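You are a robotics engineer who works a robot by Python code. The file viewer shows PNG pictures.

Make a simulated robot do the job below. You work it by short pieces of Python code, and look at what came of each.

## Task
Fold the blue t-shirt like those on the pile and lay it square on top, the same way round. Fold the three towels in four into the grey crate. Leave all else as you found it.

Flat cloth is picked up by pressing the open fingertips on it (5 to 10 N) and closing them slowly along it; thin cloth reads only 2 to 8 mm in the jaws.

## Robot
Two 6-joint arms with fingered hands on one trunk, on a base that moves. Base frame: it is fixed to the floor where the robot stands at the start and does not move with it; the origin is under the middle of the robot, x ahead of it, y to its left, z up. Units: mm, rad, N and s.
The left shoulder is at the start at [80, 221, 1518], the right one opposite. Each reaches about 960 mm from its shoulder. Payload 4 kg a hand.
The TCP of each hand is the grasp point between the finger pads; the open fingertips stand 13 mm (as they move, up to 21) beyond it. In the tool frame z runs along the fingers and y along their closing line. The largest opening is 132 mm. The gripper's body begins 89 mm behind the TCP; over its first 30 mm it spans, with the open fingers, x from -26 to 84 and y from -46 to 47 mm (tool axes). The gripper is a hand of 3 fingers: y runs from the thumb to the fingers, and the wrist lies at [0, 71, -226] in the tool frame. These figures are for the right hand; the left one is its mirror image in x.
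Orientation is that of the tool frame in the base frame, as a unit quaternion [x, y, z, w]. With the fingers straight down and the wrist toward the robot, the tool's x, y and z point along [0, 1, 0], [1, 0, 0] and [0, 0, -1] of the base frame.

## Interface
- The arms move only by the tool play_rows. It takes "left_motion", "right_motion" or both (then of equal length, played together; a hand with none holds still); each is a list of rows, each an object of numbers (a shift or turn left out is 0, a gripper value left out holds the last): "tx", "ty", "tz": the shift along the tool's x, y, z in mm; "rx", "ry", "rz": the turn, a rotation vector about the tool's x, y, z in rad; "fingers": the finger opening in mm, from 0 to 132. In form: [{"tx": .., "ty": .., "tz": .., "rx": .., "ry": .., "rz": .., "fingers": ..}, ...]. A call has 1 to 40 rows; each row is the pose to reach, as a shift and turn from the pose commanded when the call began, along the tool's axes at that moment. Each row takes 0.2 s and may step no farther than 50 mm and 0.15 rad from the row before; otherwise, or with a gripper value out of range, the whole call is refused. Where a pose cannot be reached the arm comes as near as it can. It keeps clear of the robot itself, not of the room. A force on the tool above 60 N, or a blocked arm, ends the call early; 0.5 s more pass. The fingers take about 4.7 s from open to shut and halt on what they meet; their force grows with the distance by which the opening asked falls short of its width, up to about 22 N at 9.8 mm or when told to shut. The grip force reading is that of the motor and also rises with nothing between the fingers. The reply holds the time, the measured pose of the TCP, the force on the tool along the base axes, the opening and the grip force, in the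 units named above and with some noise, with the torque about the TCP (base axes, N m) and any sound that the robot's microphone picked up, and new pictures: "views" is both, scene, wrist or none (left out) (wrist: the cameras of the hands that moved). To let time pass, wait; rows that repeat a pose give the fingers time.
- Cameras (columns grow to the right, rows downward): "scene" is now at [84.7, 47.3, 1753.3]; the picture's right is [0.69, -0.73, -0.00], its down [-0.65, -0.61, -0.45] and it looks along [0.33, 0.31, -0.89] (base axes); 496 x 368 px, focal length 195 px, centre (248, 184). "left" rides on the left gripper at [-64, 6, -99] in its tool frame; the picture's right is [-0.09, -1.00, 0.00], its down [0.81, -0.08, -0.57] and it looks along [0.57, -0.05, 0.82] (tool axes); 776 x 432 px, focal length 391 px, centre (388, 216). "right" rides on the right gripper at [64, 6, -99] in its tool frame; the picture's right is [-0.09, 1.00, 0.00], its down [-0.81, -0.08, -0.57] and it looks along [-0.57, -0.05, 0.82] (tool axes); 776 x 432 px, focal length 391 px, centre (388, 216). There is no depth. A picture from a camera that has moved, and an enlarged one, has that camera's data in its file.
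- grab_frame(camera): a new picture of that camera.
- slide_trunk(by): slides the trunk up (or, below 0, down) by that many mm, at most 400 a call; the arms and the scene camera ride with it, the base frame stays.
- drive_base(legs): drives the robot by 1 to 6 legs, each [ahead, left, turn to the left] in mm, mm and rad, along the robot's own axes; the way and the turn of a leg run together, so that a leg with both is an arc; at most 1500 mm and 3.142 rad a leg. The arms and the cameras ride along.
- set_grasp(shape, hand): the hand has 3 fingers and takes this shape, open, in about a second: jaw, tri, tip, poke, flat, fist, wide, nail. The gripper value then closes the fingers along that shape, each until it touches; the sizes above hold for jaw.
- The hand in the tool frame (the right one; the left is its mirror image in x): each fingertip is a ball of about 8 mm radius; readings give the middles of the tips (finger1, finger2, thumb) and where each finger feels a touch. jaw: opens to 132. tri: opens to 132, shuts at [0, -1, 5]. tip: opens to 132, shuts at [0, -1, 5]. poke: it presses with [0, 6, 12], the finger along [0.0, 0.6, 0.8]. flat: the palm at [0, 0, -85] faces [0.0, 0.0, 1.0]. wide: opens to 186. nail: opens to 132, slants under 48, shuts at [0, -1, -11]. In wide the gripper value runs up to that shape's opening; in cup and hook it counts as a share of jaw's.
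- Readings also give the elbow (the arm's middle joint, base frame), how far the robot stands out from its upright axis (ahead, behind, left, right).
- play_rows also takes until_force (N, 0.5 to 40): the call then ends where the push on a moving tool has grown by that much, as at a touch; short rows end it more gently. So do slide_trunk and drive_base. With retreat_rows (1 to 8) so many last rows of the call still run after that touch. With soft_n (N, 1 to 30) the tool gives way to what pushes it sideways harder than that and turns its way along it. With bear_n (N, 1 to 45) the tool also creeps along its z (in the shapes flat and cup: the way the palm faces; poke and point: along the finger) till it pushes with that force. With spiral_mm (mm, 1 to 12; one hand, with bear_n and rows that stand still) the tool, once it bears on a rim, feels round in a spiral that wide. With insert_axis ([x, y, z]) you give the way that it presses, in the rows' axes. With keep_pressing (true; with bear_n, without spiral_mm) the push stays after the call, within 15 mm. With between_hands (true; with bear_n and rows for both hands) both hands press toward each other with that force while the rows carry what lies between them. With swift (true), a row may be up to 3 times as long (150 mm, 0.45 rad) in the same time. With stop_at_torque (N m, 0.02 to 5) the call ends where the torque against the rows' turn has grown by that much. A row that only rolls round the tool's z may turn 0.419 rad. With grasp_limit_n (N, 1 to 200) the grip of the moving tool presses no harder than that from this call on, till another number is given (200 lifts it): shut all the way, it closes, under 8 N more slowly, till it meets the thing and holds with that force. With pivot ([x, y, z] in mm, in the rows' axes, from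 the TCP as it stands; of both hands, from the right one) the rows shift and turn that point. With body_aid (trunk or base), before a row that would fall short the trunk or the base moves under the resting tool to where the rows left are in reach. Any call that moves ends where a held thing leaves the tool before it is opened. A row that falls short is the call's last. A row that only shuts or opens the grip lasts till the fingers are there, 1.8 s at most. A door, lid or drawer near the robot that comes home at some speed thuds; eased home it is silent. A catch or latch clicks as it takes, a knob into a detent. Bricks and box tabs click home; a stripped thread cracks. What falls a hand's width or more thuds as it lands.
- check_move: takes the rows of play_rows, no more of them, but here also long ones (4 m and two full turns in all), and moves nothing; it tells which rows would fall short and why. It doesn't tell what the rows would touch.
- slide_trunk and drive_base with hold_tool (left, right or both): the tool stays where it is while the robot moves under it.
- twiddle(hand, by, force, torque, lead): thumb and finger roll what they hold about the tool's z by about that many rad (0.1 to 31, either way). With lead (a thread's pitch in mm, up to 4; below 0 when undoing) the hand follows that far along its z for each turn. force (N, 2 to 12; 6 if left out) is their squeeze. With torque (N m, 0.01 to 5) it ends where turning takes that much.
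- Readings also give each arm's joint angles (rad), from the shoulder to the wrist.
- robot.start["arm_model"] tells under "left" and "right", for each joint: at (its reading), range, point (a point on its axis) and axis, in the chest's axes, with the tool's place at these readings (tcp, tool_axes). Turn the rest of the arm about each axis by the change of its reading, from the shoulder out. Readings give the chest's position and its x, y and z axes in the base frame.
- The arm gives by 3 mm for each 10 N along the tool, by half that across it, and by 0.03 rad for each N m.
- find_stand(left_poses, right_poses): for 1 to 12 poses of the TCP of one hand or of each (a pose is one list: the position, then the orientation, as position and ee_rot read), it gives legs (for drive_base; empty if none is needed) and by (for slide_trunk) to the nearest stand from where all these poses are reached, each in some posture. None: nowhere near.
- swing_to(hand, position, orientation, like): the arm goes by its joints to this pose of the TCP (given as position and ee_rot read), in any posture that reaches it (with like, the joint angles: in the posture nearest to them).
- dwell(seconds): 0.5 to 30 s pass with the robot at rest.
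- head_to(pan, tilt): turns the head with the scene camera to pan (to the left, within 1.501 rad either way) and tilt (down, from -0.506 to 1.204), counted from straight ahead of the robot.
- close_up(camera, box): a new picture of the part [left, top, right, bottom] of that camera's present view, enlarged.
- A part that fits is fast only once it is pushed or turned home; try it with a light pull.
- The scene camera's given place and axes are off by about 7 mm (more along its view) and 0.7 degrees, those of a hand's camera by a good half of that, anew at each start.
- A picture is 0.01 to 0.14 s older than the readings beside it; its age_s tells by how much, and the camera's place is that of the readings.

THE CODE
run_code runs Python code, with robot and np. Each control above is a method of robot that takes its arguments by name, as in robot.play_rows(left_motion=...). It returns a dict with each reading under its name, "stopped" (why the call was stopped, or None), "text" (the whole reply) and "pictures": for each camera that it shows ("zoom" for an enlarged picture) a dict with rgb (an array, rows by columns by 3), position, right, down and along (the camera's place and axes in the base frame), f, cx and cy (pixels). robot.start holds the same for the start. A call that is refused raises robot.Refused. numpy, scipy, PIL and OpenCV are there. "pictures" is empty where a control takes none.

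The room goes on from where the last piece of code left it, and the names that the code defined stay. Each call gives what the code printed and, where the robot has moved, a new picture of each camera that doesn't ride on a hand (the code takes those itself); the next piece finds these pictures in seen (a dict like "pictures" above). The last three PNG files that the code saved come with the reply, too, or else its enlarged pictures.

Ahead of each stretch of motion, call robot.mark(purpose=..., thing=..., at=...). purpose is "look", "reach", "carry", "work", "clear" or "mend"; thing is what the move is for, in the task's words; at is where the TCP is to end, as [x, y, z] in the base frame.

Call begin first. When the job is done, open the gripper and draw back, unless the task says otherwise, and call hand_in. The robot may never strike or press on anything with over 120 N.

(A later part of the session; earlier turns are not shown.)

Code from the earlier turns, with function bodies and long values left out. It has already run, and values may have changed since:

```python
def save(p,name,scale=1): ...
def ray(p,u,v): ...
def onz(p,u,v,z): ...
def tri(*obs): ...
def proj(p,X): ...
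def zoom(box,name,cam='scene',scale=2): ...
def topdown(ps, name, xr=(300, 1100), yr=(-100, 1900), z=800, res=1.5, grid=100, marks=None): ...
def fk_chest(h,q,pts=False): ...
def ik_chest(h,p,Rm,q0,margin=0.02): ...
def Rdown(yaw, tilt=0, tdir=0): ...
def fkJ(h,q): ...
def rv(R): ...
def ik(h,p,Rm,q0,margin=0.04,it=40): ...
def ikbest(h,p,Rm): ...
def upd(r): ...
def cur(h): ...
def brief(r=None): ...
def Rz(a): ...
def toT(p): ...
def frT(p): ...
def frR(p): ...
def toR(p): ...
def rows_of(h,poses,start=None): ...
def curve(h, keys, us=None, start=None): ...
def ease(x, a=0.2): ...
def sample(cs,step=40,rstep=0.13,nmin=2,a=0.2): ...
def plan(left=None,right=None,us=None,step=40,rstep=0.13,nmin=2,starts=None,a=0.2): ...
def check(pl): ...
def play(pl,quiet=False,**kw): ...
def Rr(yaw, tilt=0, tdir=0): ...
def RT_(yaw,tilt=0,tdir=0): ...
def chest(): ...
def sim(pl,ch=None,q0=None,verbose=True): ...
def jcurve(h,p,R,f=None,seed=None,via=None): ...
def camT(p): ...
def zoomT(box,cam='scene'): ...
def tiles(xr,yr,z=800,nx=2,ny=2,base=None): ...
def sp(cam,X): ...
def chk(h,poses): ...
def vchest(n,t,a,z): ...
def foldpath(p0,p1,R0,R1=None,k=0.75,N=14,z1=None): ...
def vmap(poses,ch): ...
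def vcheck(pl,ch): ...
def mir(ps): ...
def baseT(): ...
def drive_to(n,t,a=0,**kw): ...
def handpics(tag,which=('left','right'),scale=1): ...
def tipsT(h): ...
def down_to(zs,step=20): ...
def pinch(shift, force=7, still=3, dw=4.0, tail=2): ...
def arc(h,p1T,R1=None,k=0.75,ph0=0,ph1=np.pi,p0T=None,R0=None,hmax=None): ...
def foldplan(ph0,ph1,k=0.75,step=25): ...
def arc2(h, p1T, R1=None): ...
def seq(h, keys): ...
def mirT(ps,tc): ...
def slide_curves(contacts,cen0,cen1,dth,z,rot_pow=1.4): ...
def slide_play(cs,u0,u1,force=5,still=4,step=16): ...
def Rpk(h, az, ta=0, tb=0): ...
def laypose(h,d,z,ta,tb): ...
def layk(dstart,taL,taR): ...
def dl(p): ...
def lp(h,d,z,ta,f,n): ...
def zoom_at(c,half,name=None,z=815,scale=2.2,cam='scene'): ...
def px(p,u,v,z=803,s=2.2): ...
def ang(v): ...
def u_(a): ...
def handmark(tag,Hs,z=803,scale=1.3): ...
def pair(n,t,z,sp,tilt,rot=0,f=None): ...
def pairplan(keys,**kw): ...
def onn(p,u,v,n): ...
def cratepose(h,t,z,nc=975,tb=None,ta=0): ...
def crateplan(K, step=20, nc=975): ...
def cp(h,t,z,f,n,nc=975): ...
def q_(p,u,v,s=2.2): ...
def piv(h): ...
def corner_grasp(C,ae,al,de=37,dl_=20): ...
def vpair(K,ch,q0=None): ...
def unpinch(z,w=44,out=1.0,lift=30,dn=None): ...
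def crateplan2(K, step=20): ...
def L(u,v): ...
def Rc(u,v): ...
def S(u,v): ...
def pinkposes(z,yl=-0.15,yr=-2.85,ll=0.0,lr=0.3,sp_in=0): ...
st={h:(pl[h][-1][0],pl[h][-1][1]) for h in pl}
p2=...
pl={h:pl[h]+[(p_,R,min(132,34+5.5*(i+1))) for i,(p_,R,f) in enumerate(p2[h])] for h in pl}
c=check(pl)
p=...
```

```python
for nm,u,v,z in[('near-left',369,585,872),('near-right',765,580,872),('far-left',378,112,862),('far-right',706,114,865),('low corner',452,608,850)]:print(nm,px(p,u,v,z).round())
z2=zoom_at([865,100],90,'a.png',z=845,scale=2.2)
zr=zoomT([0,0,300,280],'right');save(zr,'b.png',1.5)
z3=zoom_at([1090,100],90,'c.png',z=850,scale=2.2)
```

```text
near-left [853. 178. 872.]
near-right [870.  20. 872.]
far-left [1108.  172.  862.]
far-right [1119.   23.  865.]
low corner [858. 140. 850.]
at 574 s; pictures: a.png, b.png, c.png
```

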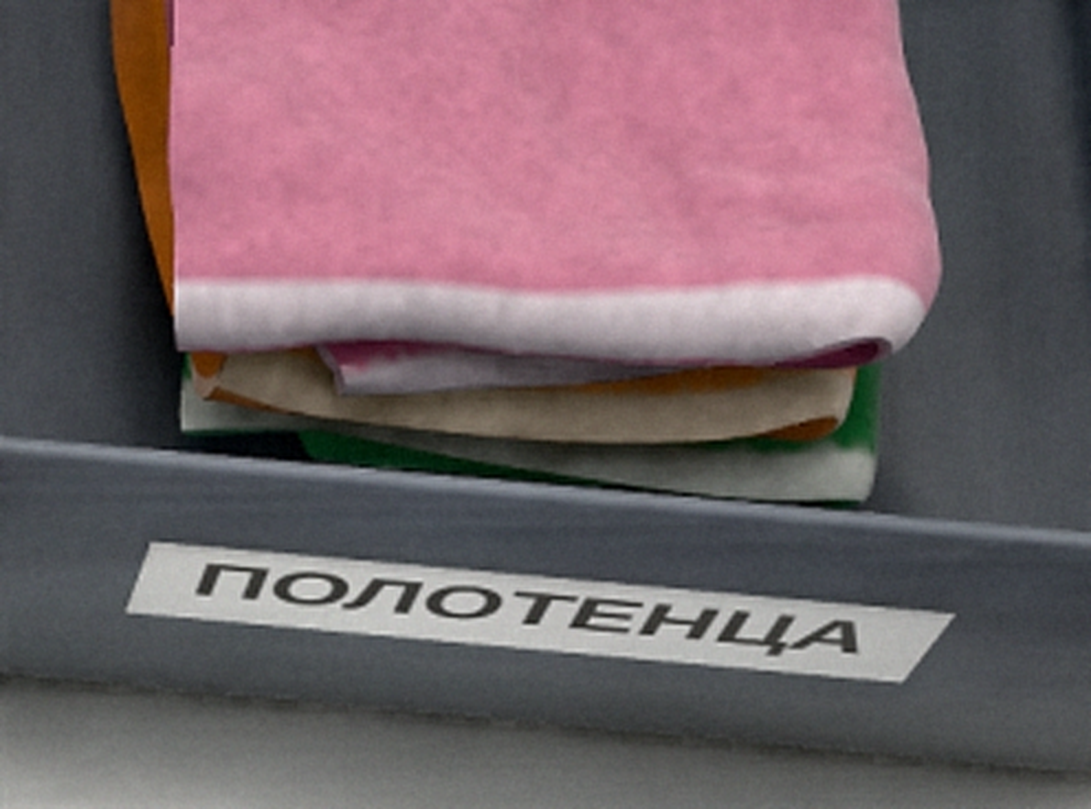

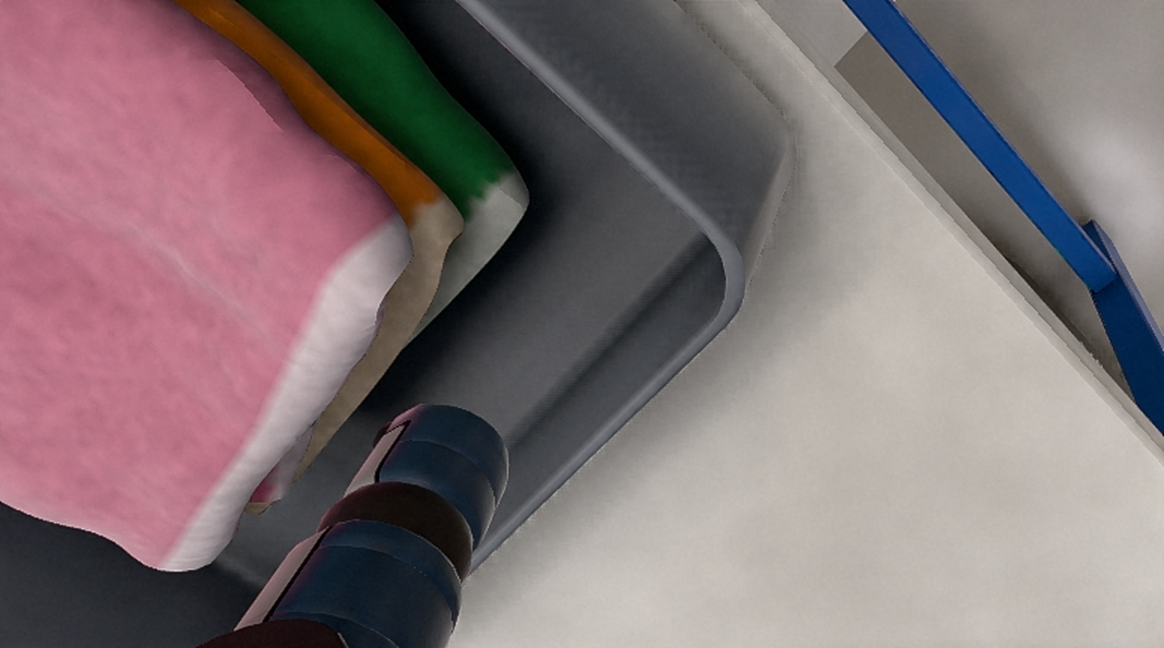

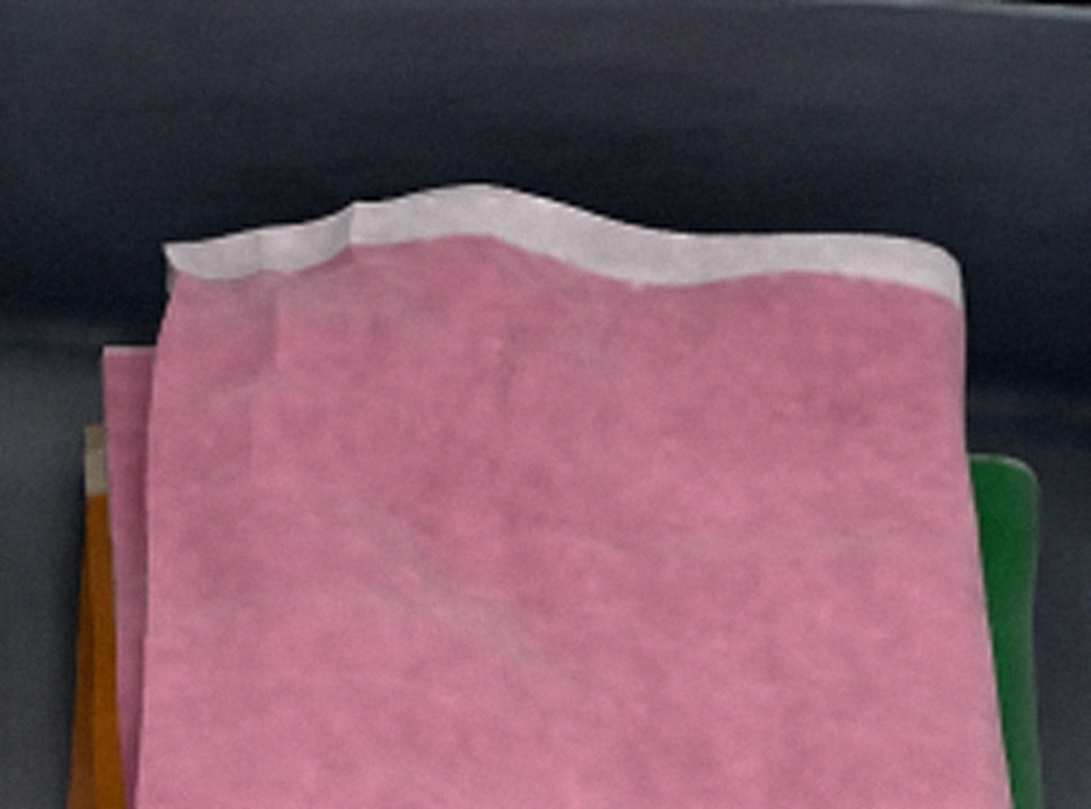

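```python
robot.mark(purpose='look',thing='blue t-shirt',at=frT([740,521,986]).tolist())
r=upd(robot.head_to(pan=1.15,tilt=0.7))
z=zoom_at([575,1465],260,'a.png',z=850,scale=2.2)
```

```text
at 575 s; pictures: scene, a.png
```

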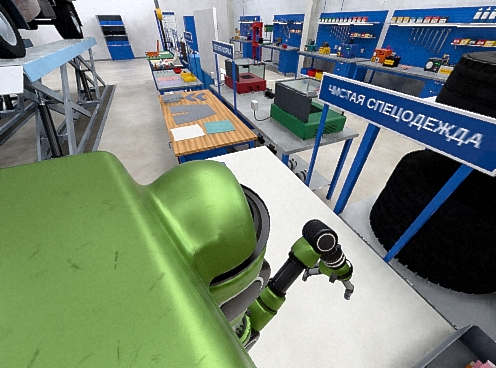

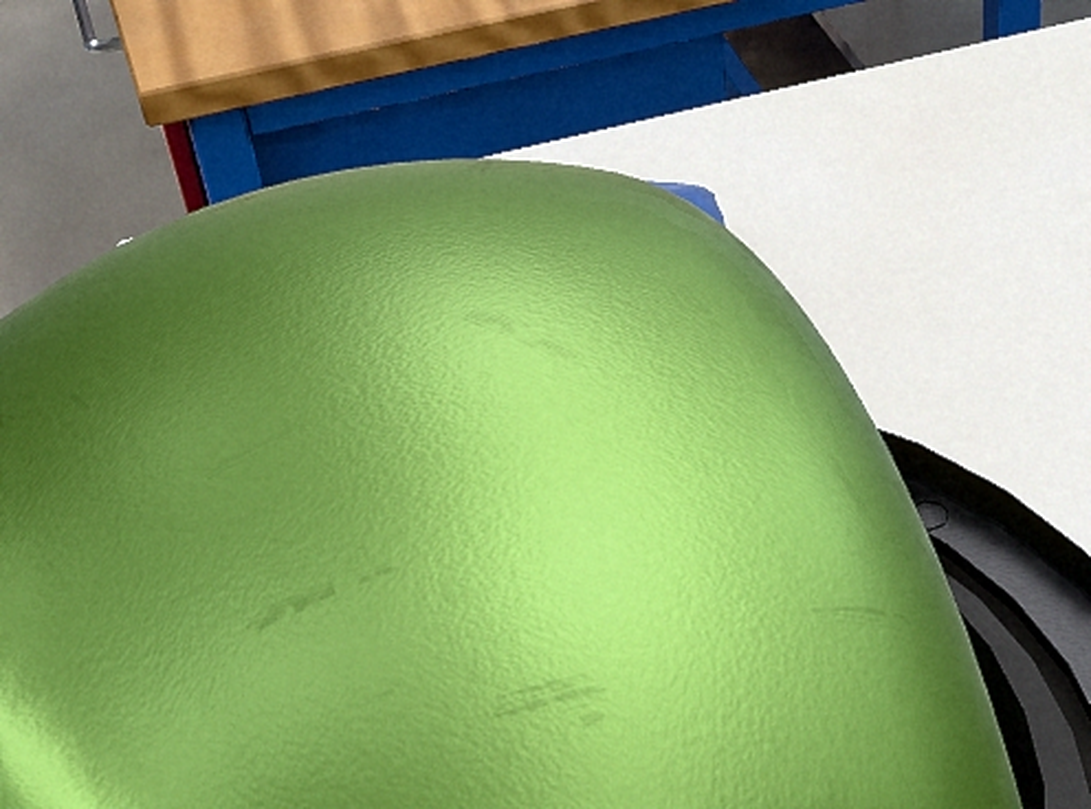

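```python
robot.mark(purpose='clear',thing='table',at=frT([390,521,986]).tolist())
r=drive_to(-25,298.5,0)
z=zoom_at([575,1465],260,'a.png',z=850,scale=2.2)
brief(r)
```

```text
baseT [-13.7 298. ] 0.003
left pos [283.9 593.8 987. ] T [401.7 521.4 987. ] F [-0.2, -2.3, 0.6] w 118.3 gf 0.2 q [0.215, -0.063, 0.0, 2.344, 0.672, -1.876, 2.334]
right pos [446.5  24.9 983.9] T [441.8 -68.9 983.9] F [-0.3, -1.3, -0.2] w 118.3 gf 0.1 q [0.545, 0.143, 0.0, 2.091, 0.771, -1.983, 2.114]
t 577.9 base [-75.7, 288.6, 0.213] chest z 1394.7
at 578 s; pictures: scene, a.png
```

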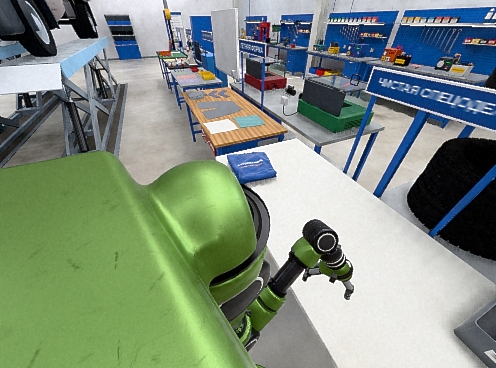

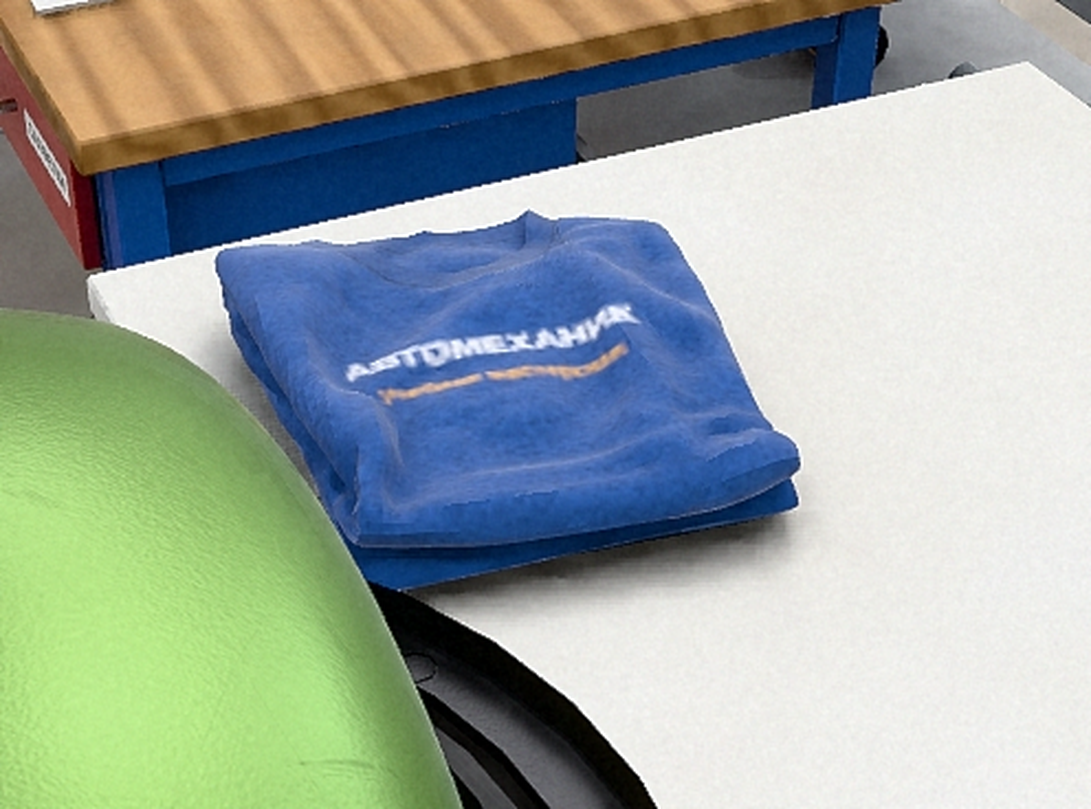

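Request:
hand_in()

```text
Handed in.
```

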